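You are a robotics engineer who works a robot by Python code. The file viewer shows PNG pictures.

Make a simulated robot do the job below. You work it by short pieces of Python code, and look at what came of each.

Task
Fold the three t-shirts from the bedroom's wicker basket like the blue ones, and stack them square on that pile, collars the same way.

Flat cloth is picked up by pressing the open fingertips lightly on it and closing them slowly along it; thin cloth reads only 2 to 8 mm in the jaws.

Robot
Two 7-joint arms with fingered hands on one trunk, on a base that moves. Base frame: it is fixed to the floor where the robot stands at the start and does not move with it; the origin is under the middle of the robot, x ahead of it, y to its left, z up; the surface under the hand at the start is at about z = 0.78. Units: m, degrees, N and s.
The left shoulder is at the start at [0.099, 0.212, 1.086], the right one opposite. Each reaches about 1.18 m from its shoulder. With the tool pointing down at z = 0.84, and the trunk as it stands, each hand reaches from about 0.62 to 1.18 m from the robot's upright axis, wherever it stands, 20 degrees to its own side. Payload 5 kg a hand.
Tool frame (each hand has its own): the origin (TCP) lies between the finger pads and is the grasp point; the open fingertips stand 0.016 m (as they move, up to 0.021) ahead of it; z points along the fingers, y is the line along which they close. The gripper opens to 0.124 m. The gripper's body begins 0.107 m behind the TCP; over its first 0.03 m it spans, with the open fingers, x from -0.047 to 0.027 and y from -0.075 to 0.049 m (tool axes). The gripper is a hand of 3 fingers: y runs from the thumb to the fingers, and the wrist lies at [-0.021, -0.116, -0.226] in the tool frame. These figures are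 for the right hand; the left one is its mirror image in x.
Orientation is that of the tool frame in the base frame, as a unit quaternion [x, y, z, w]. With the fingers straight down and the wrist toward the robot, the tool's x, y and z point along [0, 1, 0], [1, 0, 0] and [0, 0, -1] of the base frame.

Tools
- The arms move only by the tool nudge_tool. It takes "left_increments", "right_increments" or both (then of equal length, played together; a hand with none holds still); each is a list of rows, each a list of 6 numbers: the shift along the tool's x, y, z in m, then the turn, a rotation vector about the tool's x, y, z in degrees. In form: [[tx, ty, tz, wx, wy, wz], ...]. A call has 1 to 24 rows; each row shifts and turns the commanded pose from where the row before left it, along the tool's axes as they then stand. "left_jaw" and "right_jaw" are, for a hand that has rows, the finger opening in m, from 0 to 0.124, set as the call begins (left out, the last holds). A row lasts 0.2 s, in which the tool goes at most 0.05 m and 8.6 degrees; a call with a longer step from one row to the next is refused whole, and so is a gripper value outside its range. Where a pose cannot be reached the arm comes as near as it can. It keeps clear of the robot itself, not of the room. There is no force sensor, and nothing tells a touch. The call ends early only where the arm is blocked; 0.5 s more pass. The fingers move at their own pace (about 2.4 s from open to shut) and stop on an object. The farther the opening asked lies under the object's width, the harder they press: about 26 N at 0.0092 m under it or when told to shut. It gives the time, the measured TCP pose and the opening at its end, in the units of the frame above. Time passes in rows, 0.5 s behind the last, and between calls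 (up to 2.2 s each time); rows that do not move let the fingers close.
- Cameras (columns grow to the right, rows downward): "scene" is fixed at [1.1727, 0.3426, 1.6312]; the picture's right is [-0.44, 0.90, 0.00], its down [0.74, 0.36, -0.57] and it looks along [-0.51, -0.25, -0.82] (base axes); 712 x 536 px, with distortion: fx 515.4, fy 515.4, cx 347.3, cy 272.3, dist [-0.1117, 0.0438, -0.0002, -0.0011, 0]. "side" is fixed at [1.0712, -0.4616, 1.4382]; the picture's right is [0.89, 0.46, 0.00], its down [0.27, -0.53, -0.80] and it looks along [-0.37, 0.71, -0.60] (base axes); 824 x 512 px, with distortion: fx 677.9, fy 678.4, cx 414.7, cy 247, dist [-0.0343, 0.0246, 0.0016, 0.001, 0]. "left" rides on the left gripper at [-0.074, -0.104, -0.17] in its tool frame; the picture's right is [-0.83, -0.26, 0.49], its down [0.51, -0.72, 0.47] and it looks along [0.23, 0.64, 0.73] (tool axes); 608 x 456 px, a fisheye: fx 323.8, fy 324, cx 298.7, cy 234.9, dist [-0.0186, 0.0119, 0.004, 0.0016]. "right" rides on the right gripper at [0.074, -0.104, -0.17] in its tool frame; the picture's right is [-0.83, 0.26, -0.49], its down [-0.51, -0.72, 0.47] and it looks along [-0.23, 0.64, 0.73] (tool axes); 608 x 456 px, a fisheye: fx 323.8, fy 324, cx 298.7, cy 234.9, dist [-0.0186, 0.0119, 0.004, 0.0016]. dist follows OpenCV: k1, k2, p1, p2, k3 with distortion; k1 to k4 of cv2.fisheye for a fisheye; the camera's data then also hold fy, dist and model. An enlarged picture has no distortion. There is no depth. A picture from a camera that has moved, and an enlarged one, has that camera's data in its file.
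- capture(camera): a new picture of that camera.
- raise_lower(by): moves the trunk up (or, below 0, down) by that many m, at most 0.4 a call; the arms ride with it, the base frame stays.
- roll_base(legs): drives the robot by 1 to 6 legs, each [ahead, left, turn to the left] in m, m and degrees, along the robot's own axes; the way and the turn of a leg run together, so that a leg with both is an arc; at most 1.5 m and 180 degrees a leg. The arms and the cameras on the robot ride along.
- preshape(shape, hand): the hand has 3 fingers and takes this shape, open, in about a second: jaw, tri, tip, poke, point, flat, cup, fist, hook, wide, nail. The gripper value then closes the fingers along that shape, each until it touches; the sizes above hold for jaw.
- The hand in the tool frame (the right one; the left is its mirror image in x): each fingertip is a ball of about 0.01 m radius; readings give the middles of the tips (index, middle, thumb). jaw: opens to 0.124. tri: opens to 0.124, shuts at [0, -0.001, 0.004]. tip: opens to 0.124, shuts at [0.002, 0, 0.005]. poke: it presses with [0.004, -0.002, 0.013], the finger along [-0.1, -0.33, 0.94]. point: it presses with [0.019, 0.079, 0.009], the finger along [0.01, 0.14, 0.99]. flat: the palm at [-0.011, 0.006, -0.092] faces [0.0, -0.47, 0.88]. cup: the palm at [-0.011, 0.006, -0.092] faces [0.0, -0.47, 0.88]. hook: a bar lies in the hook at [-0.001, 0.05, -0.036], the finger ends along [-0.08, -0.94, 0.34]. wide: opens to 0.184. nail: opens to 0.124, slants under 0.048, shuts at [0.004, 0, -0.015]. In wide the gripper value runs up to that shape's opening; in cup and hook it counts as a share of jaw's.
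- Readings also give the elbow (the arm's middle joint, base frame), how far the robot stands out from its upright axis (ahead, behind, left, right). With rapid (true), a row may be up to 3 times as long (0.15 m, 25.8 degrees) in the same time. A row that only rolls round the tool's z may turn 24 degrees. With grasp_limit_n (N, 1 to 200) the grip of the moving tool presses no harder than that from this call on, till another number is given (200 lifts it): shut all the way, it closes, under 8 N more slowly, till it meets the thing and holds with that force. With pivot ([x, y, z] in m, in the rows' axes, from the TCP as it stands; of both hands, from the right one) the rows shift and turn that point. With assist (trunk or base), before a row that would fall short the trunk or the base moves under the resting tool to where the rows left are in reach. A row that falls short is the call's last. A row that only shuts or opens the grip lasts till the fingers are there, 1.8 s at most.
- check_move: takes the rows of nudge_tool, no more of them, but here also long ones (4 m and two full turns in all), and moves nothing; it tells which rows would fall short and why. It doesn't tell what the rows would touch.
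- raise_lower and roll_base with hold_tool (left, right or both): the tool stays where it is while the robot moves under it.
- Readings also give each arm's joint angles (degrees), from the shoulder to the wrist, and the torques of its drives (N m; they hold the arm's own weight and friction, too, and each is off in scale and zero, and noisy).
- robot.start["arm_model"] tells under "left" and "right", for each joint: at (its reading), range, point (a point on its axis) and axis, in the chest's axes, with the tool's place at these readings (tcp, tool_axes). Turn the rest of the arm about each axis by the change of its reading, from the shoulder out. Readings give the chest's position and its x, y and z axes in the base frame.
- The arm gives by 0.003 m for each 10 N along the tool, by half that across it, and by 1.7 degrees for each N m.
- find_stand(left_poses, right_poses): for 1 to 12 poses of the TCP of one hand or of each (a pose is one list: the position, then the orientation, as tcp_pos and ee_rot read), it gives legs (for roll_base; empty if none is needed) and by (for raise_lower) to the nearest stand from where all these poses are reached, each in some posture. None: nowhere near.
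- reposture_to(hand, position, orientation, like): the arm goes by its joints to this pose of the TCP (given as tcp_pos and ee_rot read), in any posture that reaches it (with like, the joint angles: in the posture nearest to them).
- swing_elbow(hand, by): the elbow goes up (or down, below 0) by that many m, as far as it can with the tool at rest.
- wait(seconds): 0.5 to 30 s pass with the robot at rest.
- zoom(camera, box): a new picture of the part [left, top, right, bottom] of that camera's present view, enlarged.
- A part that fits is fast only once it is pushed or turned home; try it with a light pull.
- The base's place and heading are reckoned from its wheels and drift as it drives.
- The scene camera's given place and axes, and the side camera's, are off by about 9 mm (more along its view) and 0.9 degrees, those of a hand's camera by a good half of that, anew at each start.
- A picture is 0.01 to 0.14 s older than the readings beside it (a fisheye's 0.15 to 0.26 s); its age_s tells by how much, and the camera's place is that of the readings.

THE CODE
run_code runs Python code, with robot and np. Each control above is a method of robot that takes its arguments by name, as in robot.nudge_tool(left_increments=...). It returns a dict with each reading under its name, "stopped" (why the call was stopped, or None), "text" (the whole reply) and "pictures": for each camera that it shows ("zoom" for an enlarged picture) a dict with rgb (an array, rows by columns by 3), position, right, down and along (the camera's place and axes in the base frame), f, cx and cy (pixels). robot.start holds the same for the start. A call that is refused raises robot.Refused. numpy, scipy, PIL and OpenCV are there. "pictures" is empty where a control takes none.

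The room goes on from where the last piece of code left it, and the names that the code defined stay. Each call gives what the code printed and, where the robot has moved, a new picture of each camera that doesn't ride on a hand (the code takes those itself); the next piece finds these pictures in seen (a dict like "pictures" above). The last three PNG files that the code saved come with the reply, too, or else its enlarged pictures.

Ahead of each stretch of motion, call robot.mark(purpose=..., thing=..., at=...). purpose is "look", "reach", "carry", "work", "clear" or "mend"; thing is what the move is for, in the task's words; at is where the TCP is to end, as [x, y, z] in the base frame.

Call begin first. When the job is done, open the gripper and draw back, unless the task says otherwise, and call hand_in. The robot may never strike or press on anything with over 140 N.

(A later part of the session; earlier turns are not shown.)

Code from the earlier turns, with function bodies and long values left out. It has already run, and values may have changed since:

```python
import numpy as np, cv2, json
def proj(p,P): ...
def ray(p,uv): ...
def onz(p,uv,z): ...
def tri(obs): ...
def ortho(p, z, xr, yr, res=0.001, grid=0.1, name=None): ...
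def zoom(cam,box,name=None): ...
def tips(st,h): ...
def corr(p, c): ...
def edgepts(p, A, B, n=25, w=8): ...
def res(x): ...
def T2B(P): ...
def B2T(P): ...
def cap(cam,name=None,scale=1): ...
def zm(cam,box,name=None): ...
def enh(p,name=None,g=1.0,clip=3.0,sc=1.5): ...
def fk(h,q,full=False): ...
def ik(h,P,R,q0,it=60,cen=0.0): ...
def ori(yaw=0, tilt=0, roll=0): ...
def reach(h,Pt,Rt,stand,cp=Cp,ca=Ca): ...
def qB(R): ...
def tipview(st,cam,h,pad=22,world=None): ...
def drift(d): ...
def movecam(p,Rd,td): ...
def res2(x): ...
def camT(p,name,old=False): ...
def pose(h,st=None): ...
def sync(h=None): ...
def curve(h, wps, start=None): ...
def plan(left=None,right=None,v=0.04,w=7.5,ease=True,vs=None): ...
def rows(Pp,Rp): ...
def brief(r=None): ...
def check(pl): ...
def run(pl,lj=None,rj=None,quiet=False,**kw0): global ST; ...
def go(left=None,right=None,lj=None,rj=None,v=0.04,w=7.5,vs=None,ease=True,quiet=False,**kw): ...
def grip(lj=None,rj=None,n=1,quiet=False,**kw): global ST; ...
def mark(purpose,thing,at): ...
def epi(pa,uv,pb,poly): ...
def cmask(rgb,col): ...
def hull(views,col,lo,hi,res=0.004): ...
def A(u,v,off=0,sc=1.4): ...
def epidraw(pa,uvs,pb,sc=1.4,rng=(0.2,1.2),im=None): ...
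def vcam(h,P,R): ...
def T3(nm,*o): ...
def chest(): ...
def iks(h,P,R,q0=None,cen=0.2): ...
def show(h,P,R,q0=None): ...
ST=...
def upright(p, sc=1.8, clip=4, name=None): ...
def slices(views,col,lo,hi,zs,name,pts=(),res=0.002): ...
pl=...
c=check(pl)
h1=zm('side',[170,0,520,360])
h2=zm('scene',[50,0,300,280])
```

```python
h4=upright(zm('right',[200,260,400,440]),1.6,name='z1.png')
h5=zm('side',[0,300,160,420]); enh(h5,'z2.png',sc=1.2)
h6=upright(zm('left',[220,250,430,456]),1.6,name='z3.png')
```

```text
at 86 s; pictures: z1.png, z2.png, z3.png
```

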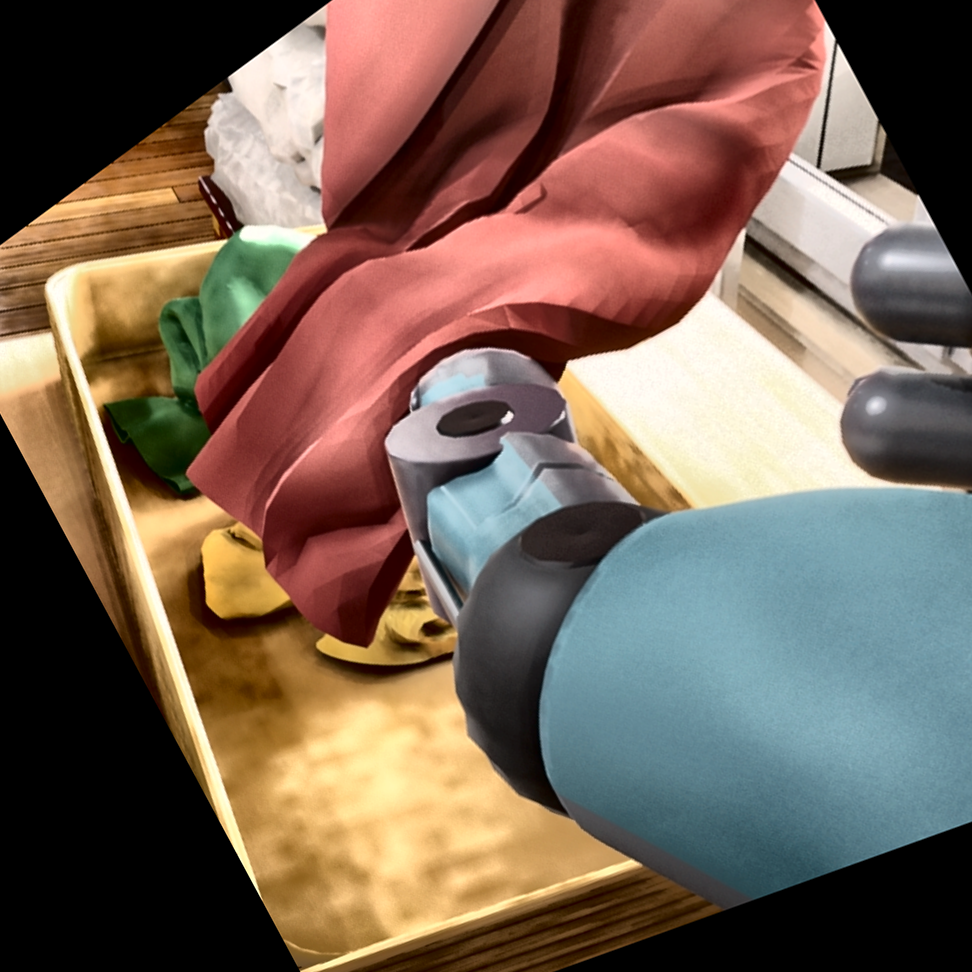

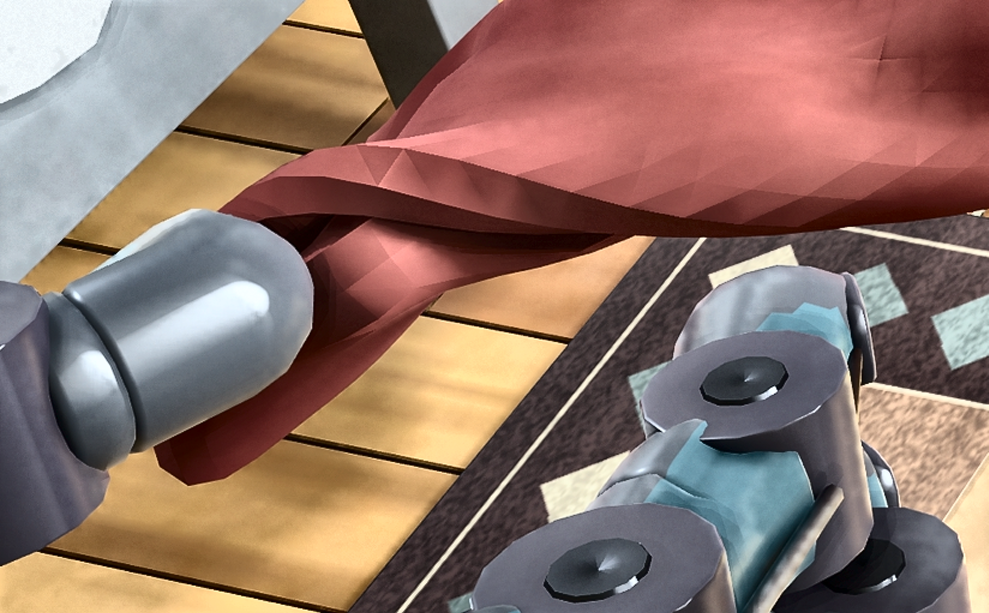

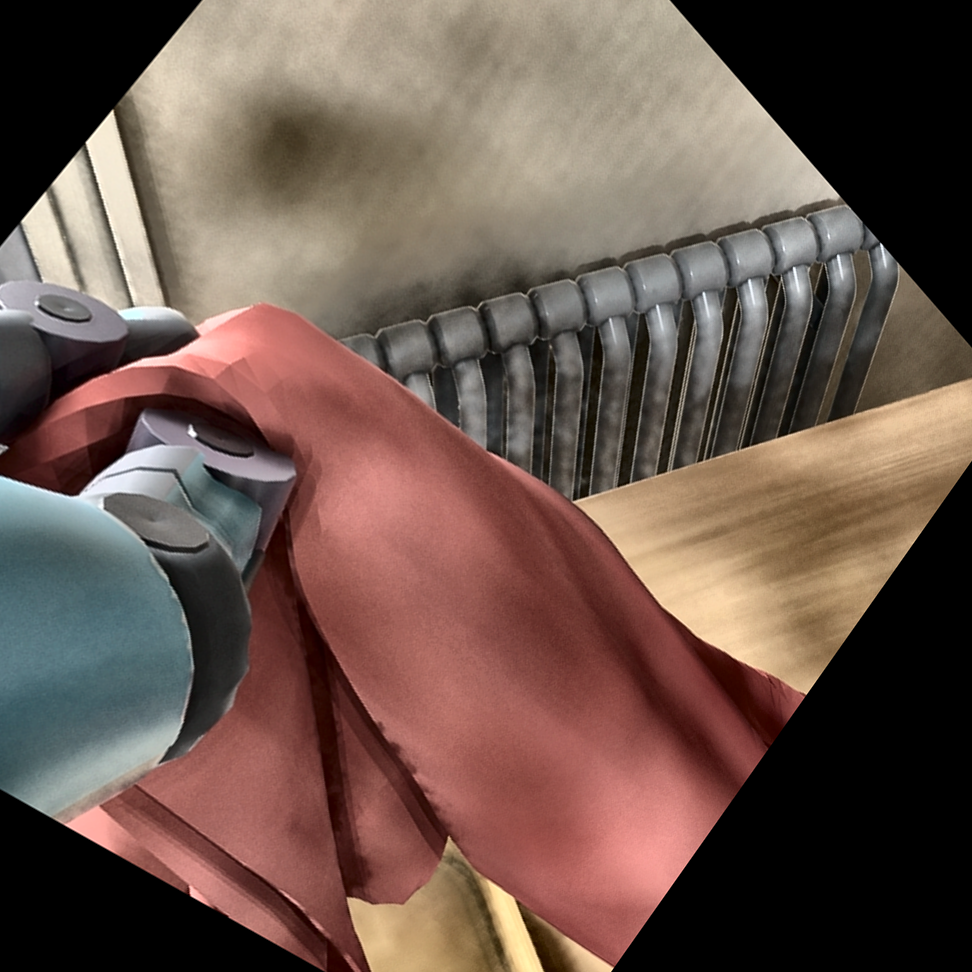

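```python
mark('mend','sleeve of the red t-shirt caught on the thumb',(0.19,-0.86,1.17))
go(right=[((0.19,-0.86,1.17),ori(0,0,60))],rj=0.08,v=0.015,w=4)
h4=upright(zm('right',[160,200,400,440]),1.3,name='z1.png')
```

```text
t=88.4 stop=None
 left p=[ 0.2597 -0.5487  1.3497] err=[-0.3  1.3 -0.3] 0.2deg open=0.0000 q=[ 100   38  -23  119   41 -104  103] el=[-0.05 -0.26  1.1 ]
 right p=[ 0.1907 -0.8596  1.1691] err=[ 0.7  0.4 -0.9] 0.2deg open=0.0785 q=[102  67 -60 122  84 -39  78] el=[-0.21 -1.39  1.15]
at 89 s; pictures: scene, side, z1.png
```

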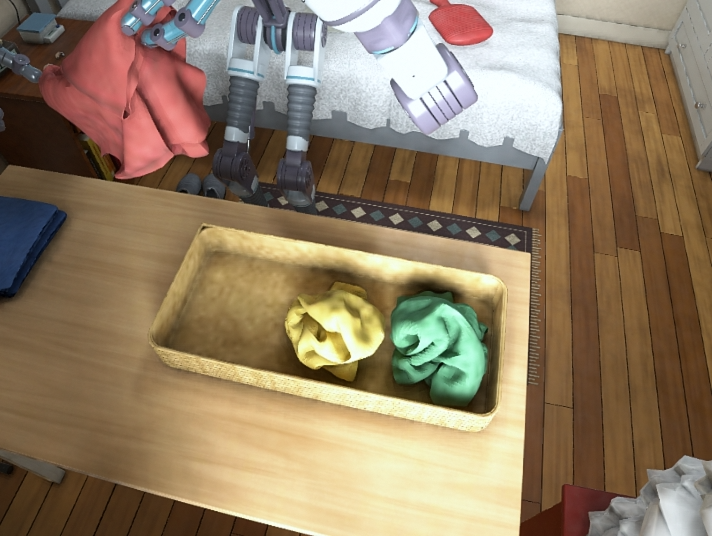

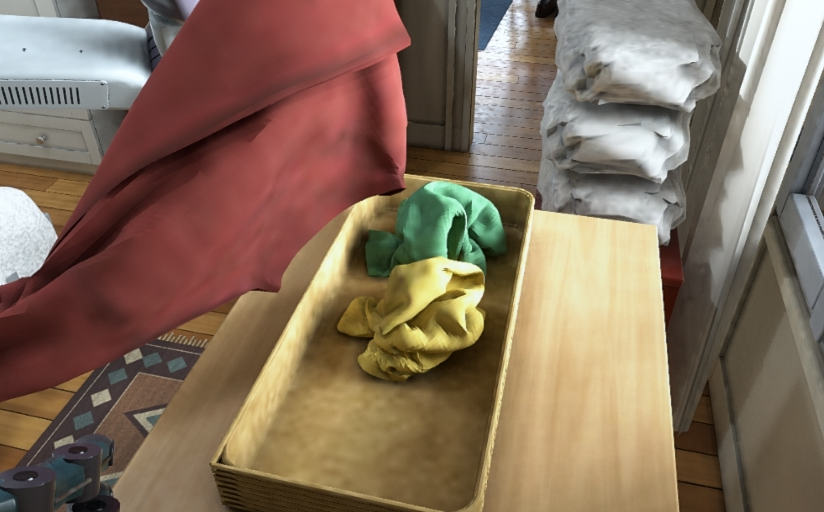

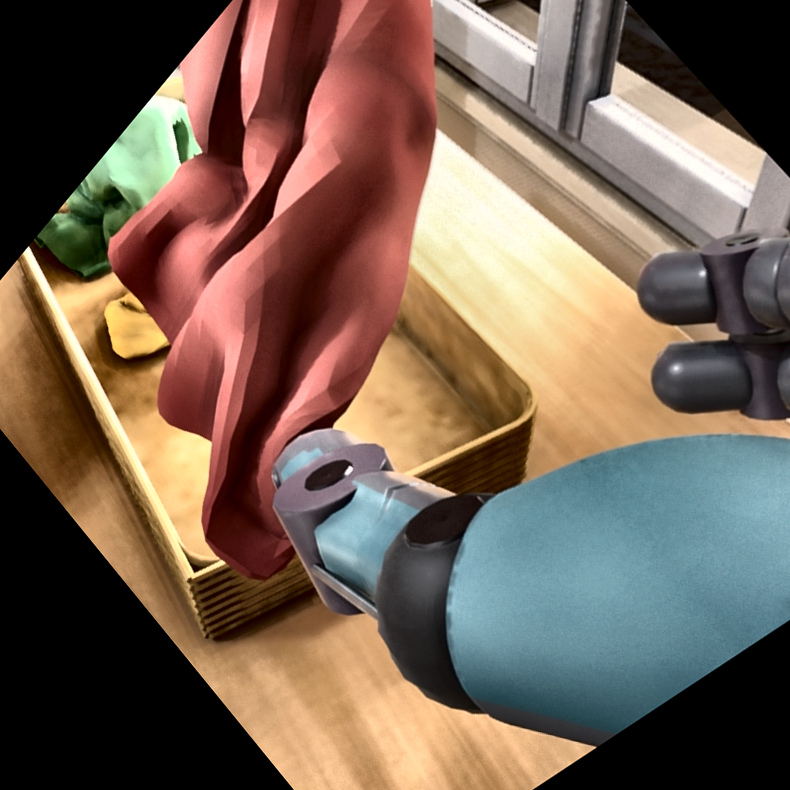

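```python
h5=zm('scene',[0,40,90,110]); enh(h5,'z1.png',sc=1.6)
h4=upright(zm('right',[230,360,320,450]),1.5,name='z2.png')
h6=zm('left',[400,330,608,456]); enh(h6,'z3.png',sc=1.6)
print(ST['right_fingertips'],ST['right_joint torques'],ST['left_joint torques'])
```

```text
[[0.0086, 0.0493, 0.0054], [-0.0163, 0.0491, 0.0055], [0.0001, -0.051, 0.0043]] [32.47, 6.33, 13.72, -1.5, -0.24, 1.99, -0.35] [38.37, 2.81, 10.08, -1.27, -0.63, 1.96, -0.26]
at 93 s; pictures: z1.png, z2.png, z3.png
```

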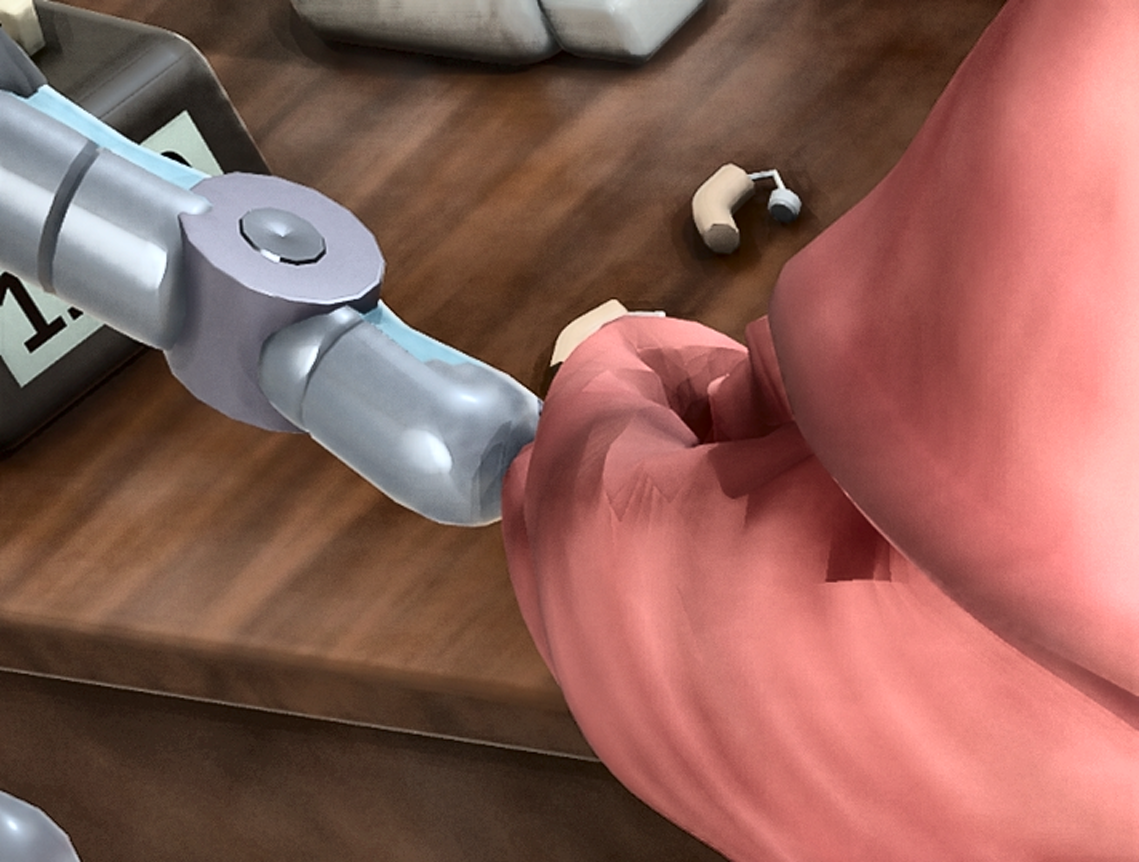

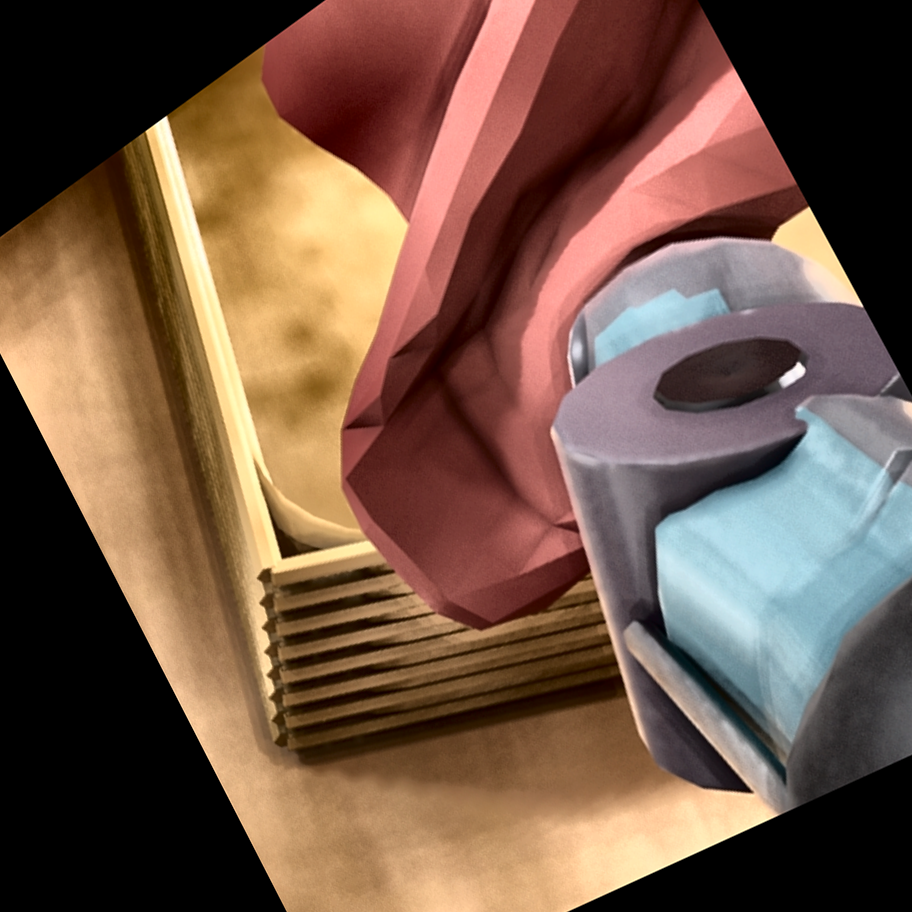

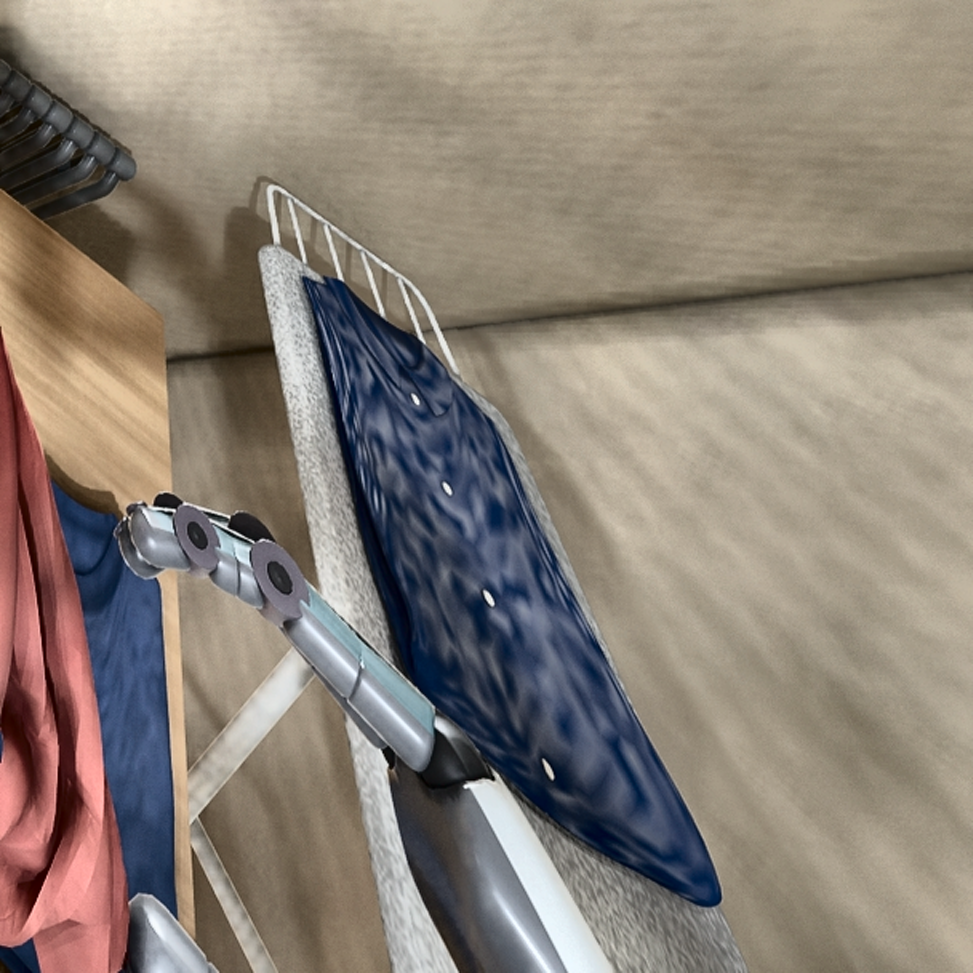

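```python
pl=plan(right=[((0.21,-0.87,1.11),ori(-15,0,20))],v=0.015,w=5); c=check(pl)
if 'every row' in c['text']:
    run(pl)
    h4=upright(zm('right',[120,200,400,456]),1.3,name='z1.png')
```

```text
check: every row is in reach
right fingertips at the last pose, as now bent (base frame): [[0.879, -0.371, 1.108], [0.878, -0.395, 1.1], [0.778, -0.378, 1.106]]
t=95.2 stop=None
 left p=[ 0.2597 -0.5491  1.3494] err=[-0.3  0.9 -0.6] 0.1deg open=0.0000 q=[ 100   38  -23  119   41 -104  103] el=[-0.04 -0.25  1.1 ]
 right p=[ 0.2097 -0.87    1.1101] err=[-0.3  0.   0.1] 0.3deg open=0.0786 q=[118  53 -72 122  63 -83  89] el=[-0.11 -1.32  1.2 ]
at 95 s; pictures: scene, side, z1.png
```

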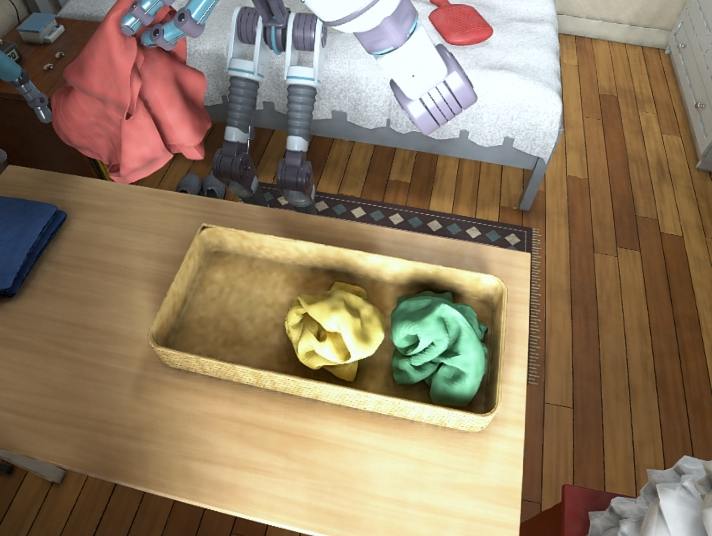

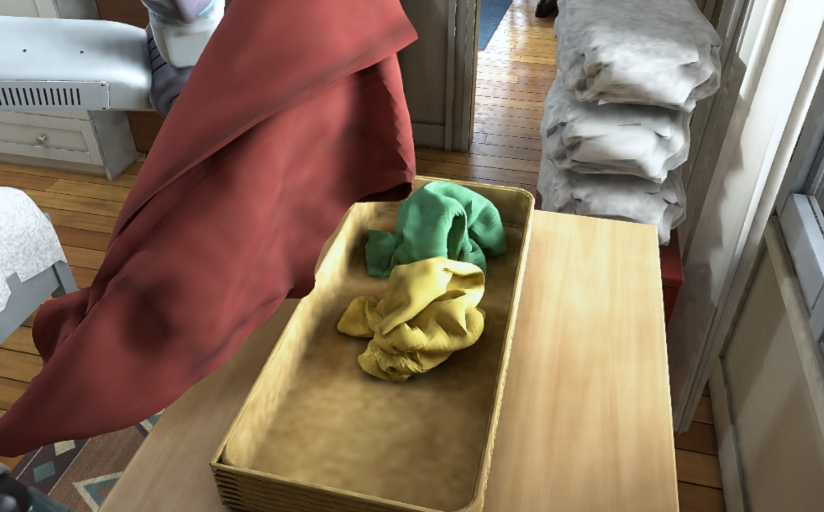

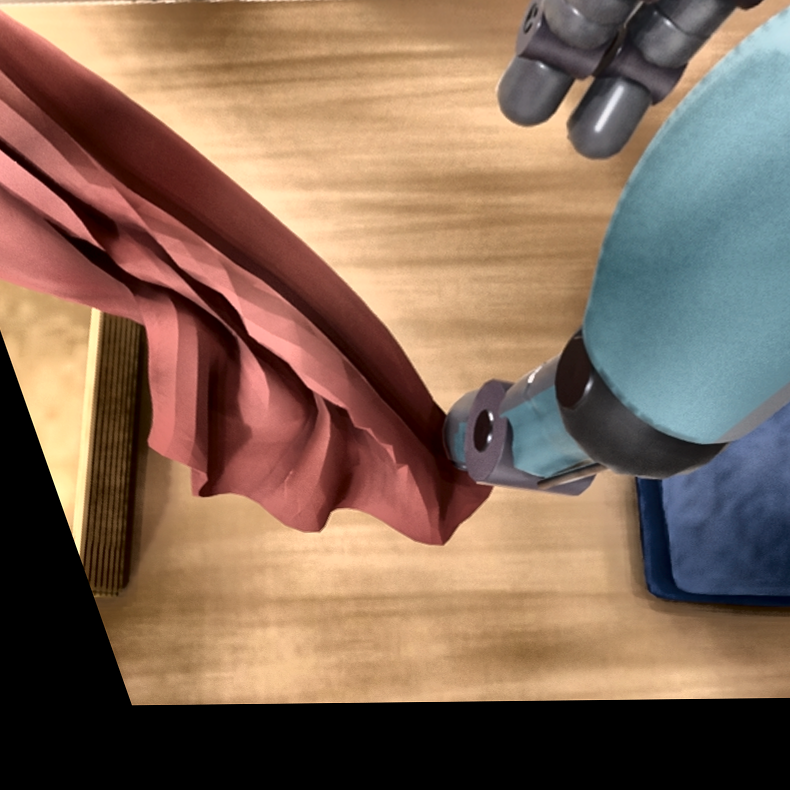

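```python
pl=plan(left=[((0.27,-0.50,1.39),None)],right=[((0.21,-0.875,1.09),None)],v=0.025); c=check(pl)
if 'every row' in c['text']:
    run(pl)
    h4=upright(zm('right',[120,200,400,456]),1.3,name='z1.png')
    print(ST['right_fingertips'],ST['right_joint torques'],ST['left_joint torques'])
```

```text
check: every row is in reach
left fingertips at the last pose, as now bent (base frame): [[0.812, -0.008, 1.395], [0.797, -0.002, 1.373], [0.797, -0.019, 1.387]]
right fingertips at the last pose, as now bent (base frame): [[0.88, -0.376, 1.088], [0.879, -0.4, 1.08], [0.779, -0.383, 1.087]]
t=99.2 stop=None
 left p=[ 0.27   -0.4983  1.3901] err=[0.  1.7 0.1] 0.1deg open=0.0000 q=[ 103   41  -20  114   45 -103   98] el=[-0.05 -0.23  1.12]
 right p=[ 0.211  -0.8743  1.0904] err=[1.  0.7 0.4] 0.2deg open=0.0787 q=[116  54 -72 123  61 -82  89] el=[-0.11 -1.33  1.19]
[[0.0086, 0.0493, 0.0054], [-0.0163, 0.0491, 0.0055], [0.0003, -0.0505, 0.003]] [36.45, 1.82, 12.7, -3.53, -1.09, 0.81, -0.09] [38.5, 3.0, 9.79, -0.64, -0.51, 2.26, -0.22]
at 99 s; pictures: scene, side, z1.png
```

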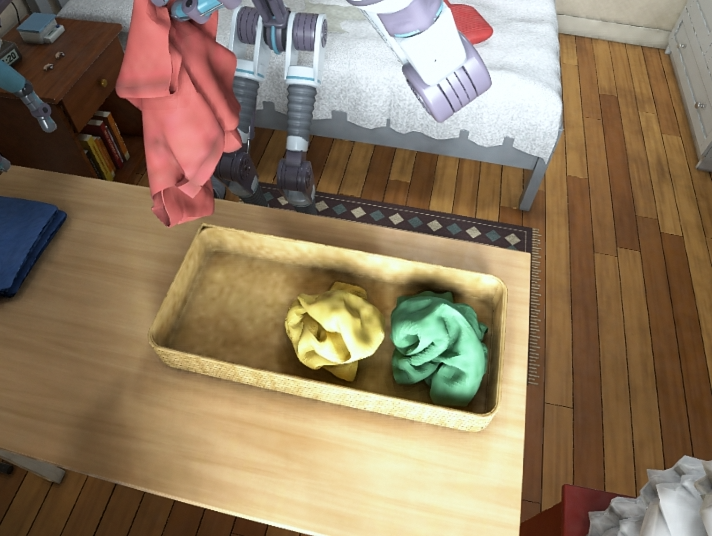

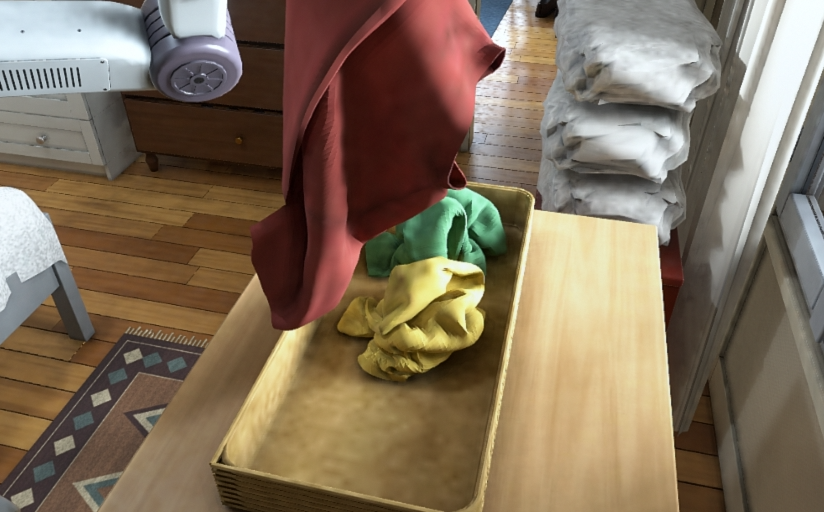

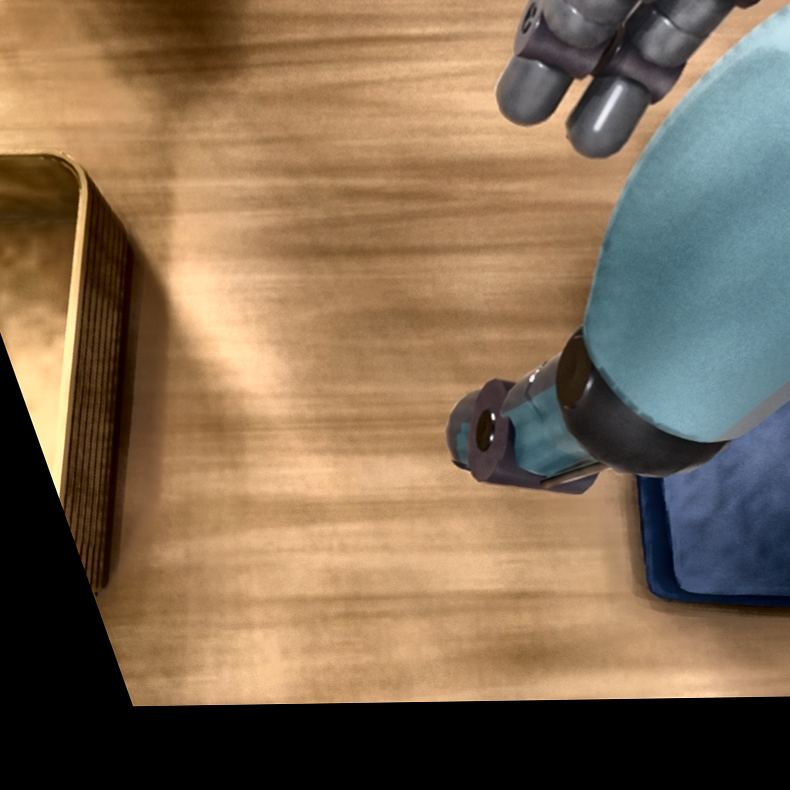

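```python
hold=pose('left')[0]
h1=zm('side',[210,0,550,350]); enh(h1,'z1.png',sc=1.9)
h2=zm('scene',[90,0,280,240]); enh(h2,'z2.png',sc=2.0)
h3=upright(zm('left',[200,230,450,456]),1.6,name='z3.png')
```

```text
at 104 s; pictures: z1.png, z2.png, z3.png
```

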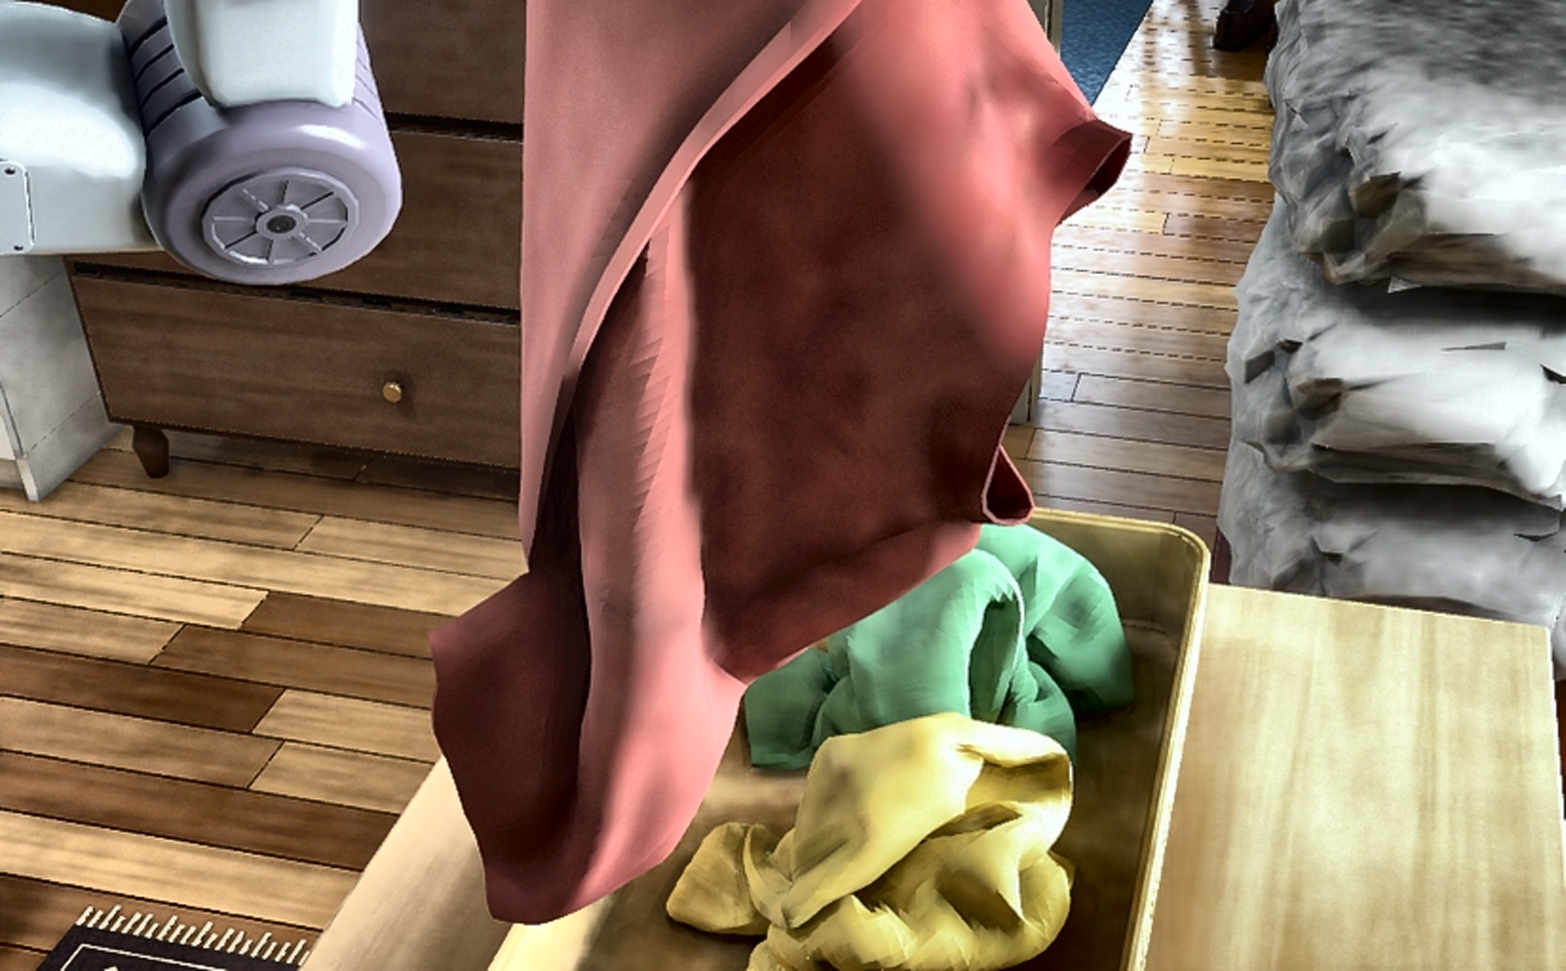

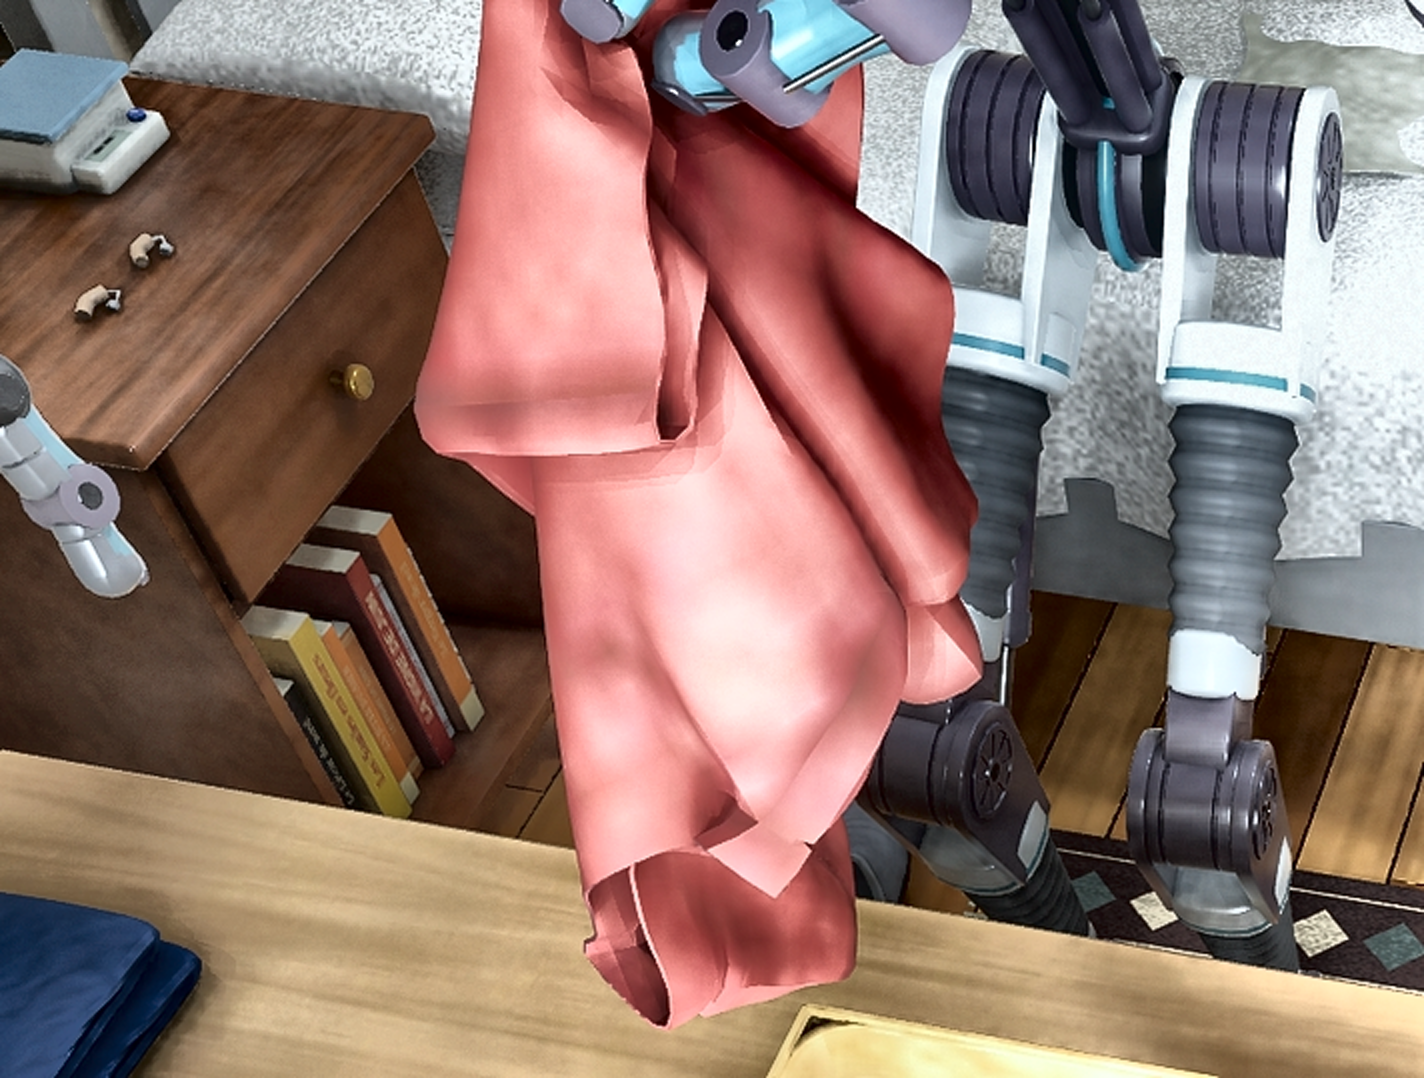

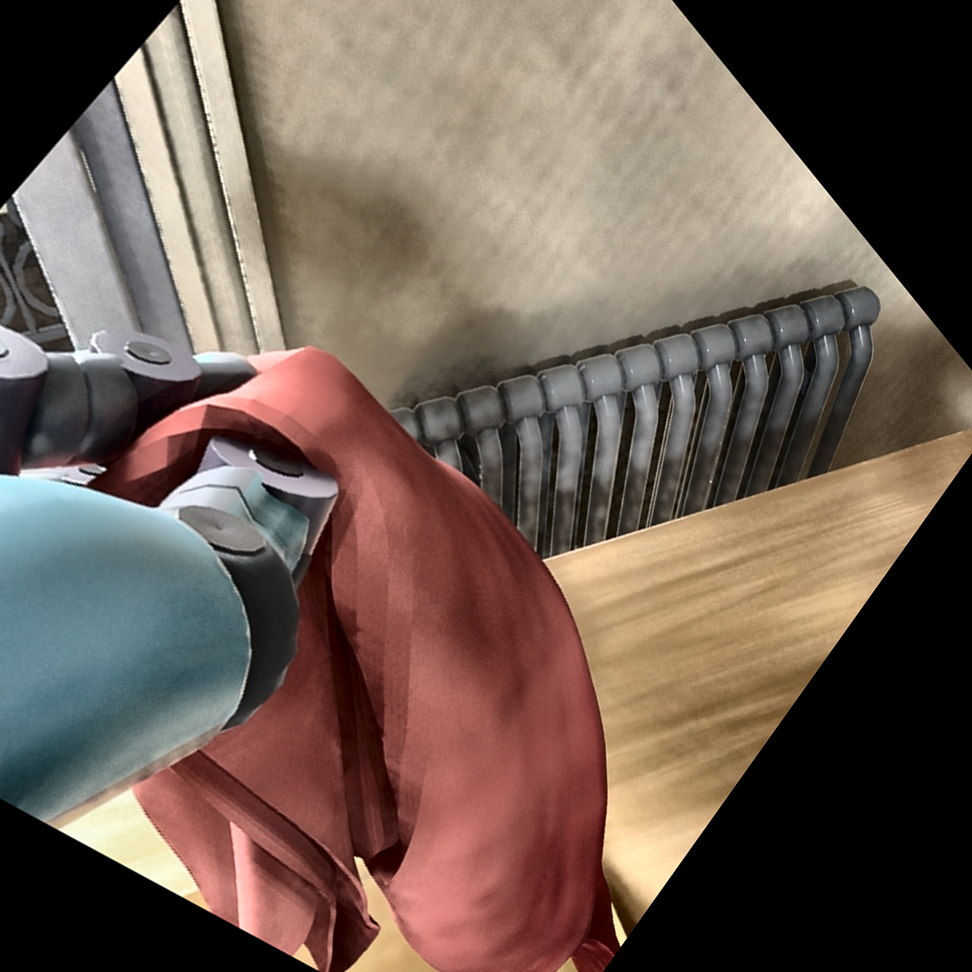

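```python
Pv,Rv=np.array([0.15,-0.68,1.17]),ori(-10,0,78)
pl=plan(right=[(Pv,Rv)]); c=check(pl)
if 'every row' in c['text']:
    mark('reach','right hem corner of the red t-shirt',Pv)
    run(pl,rj=0.05)
    v=cap('right'); h4=upright(zm('right',[60,110,320,370]),2.0,name='z1.png')
    h5=zm('left',[215,360,335,456]); enh(h5,'z2.png',sc=1.5)
```

```text
check: every row is in reach
right fingertips at the last pose, as now bent (base frame): [[0.775, -0.2, 1.177], [0.775, -0.205, 1.153], [0.675, -0.21, 1.169]]
t=108.4 stop=None
 left p=[ 0.2697 -0.4983  1.3899] err=[-0.3  1.7 -0.1] 0.2deg open=0.0000 q=[ 103   41  -20  114   45 -103   98] el=[-0.05 -0.24  1.12]
 right p=[ 0.1501 -0.679   1.1705] err=[0.1 1.  0.5] 0.1deg open=0.0503 q=[ 91  46 -58 134  27 -49 134] el=[-0.1  -1.29  1.04]
at 110 s; pictures: scene, side, z1.png, z2.png
```

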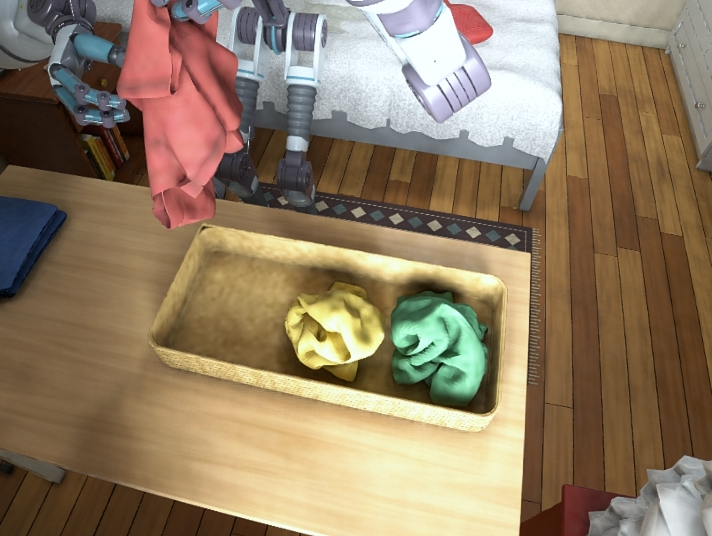

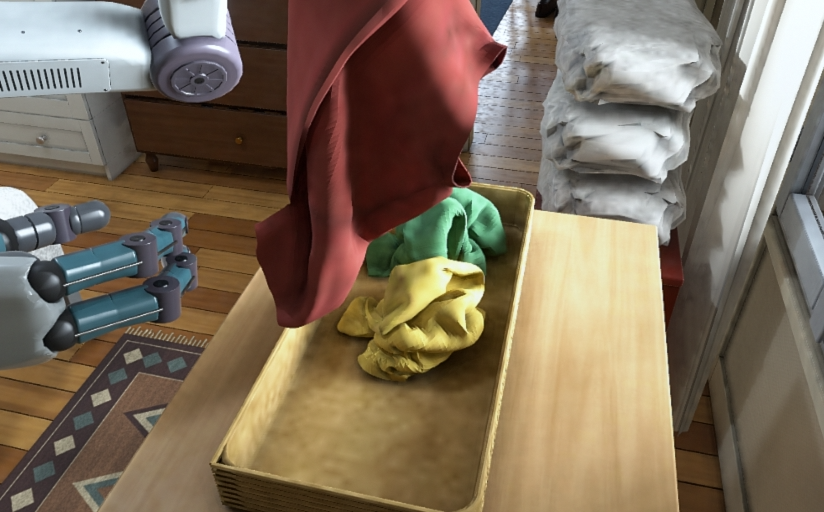

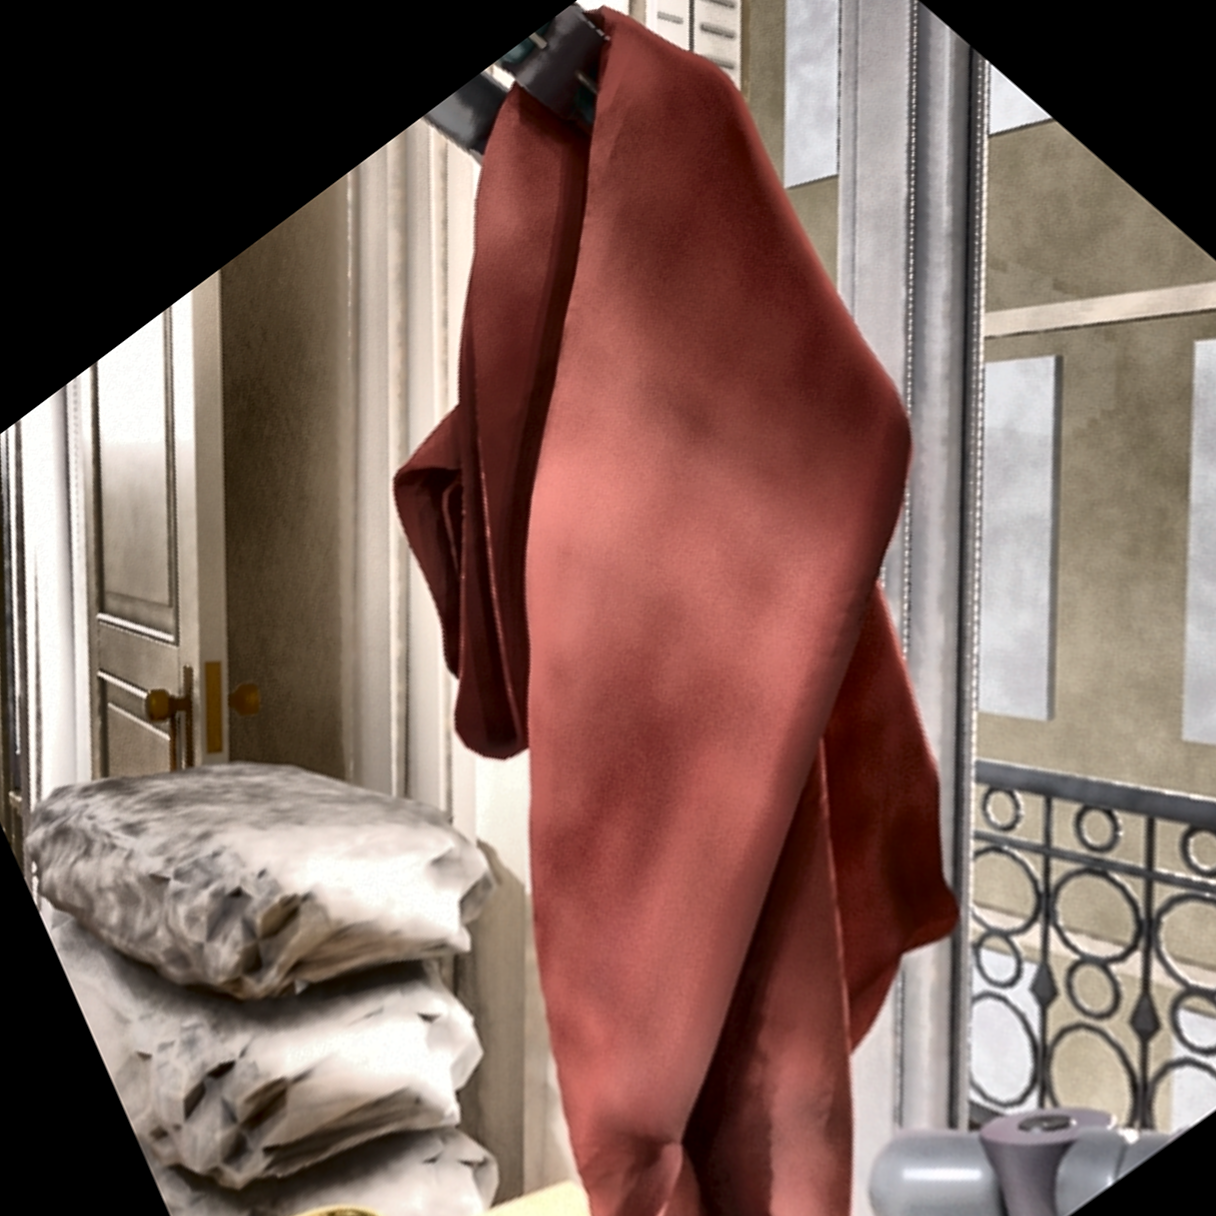

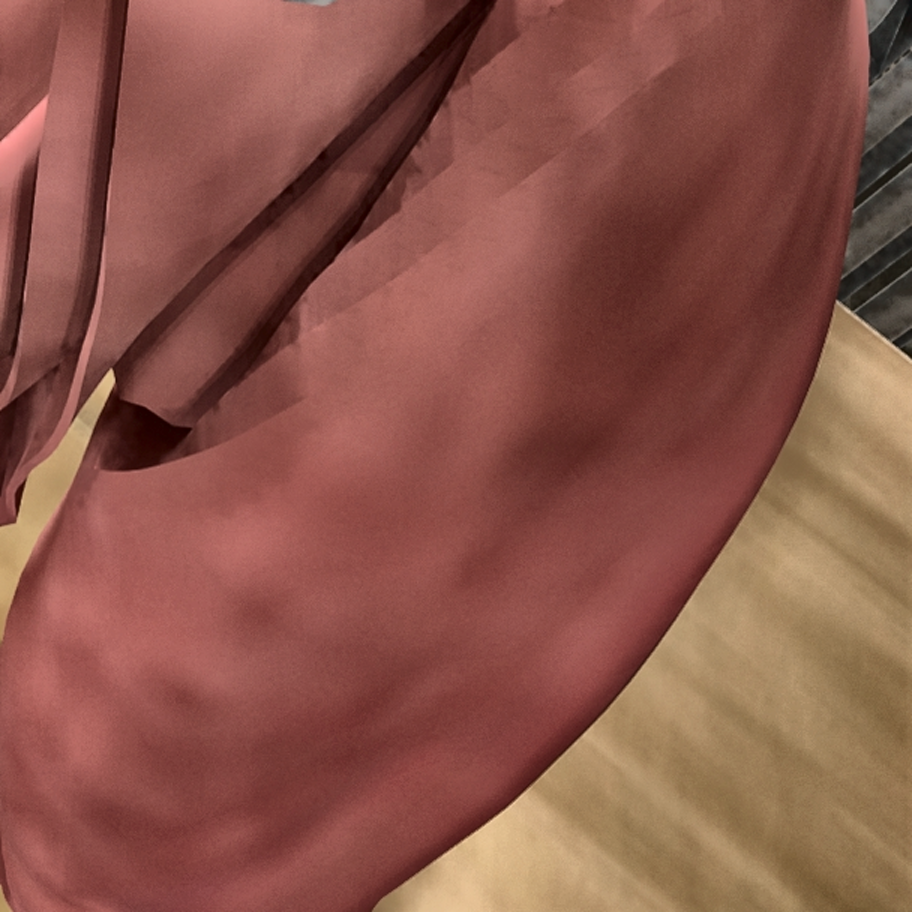

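```python
def zat(cam,P,half,base=None):
    b=base or cap(cam); uv=proj(b,P)[0]; H,W=b['rgb'].shape[:2]; d=np.linalg.norm(np.array(P)-b['position']); r_=half/d*b['f']
    return zm(cam,[max(0,uv[0]-r_),max(0,uv[1]-r_),min(W,uv[0]+r_),min(H,uv[1]+r_)])
h6=upright(zat('right',(0.22,-0.47,1.23),0.075),1.5,name='z1.png')
h7=upright(zm('left',[130,380,260,456]),1.6,name='z2.png')
h8=zm('scene',[190,50,280,170]); enh(h8,'z3.png',sc=1.6);
```

```text
at 110 s; pictures: z1.png, z2.png, z3.png
```

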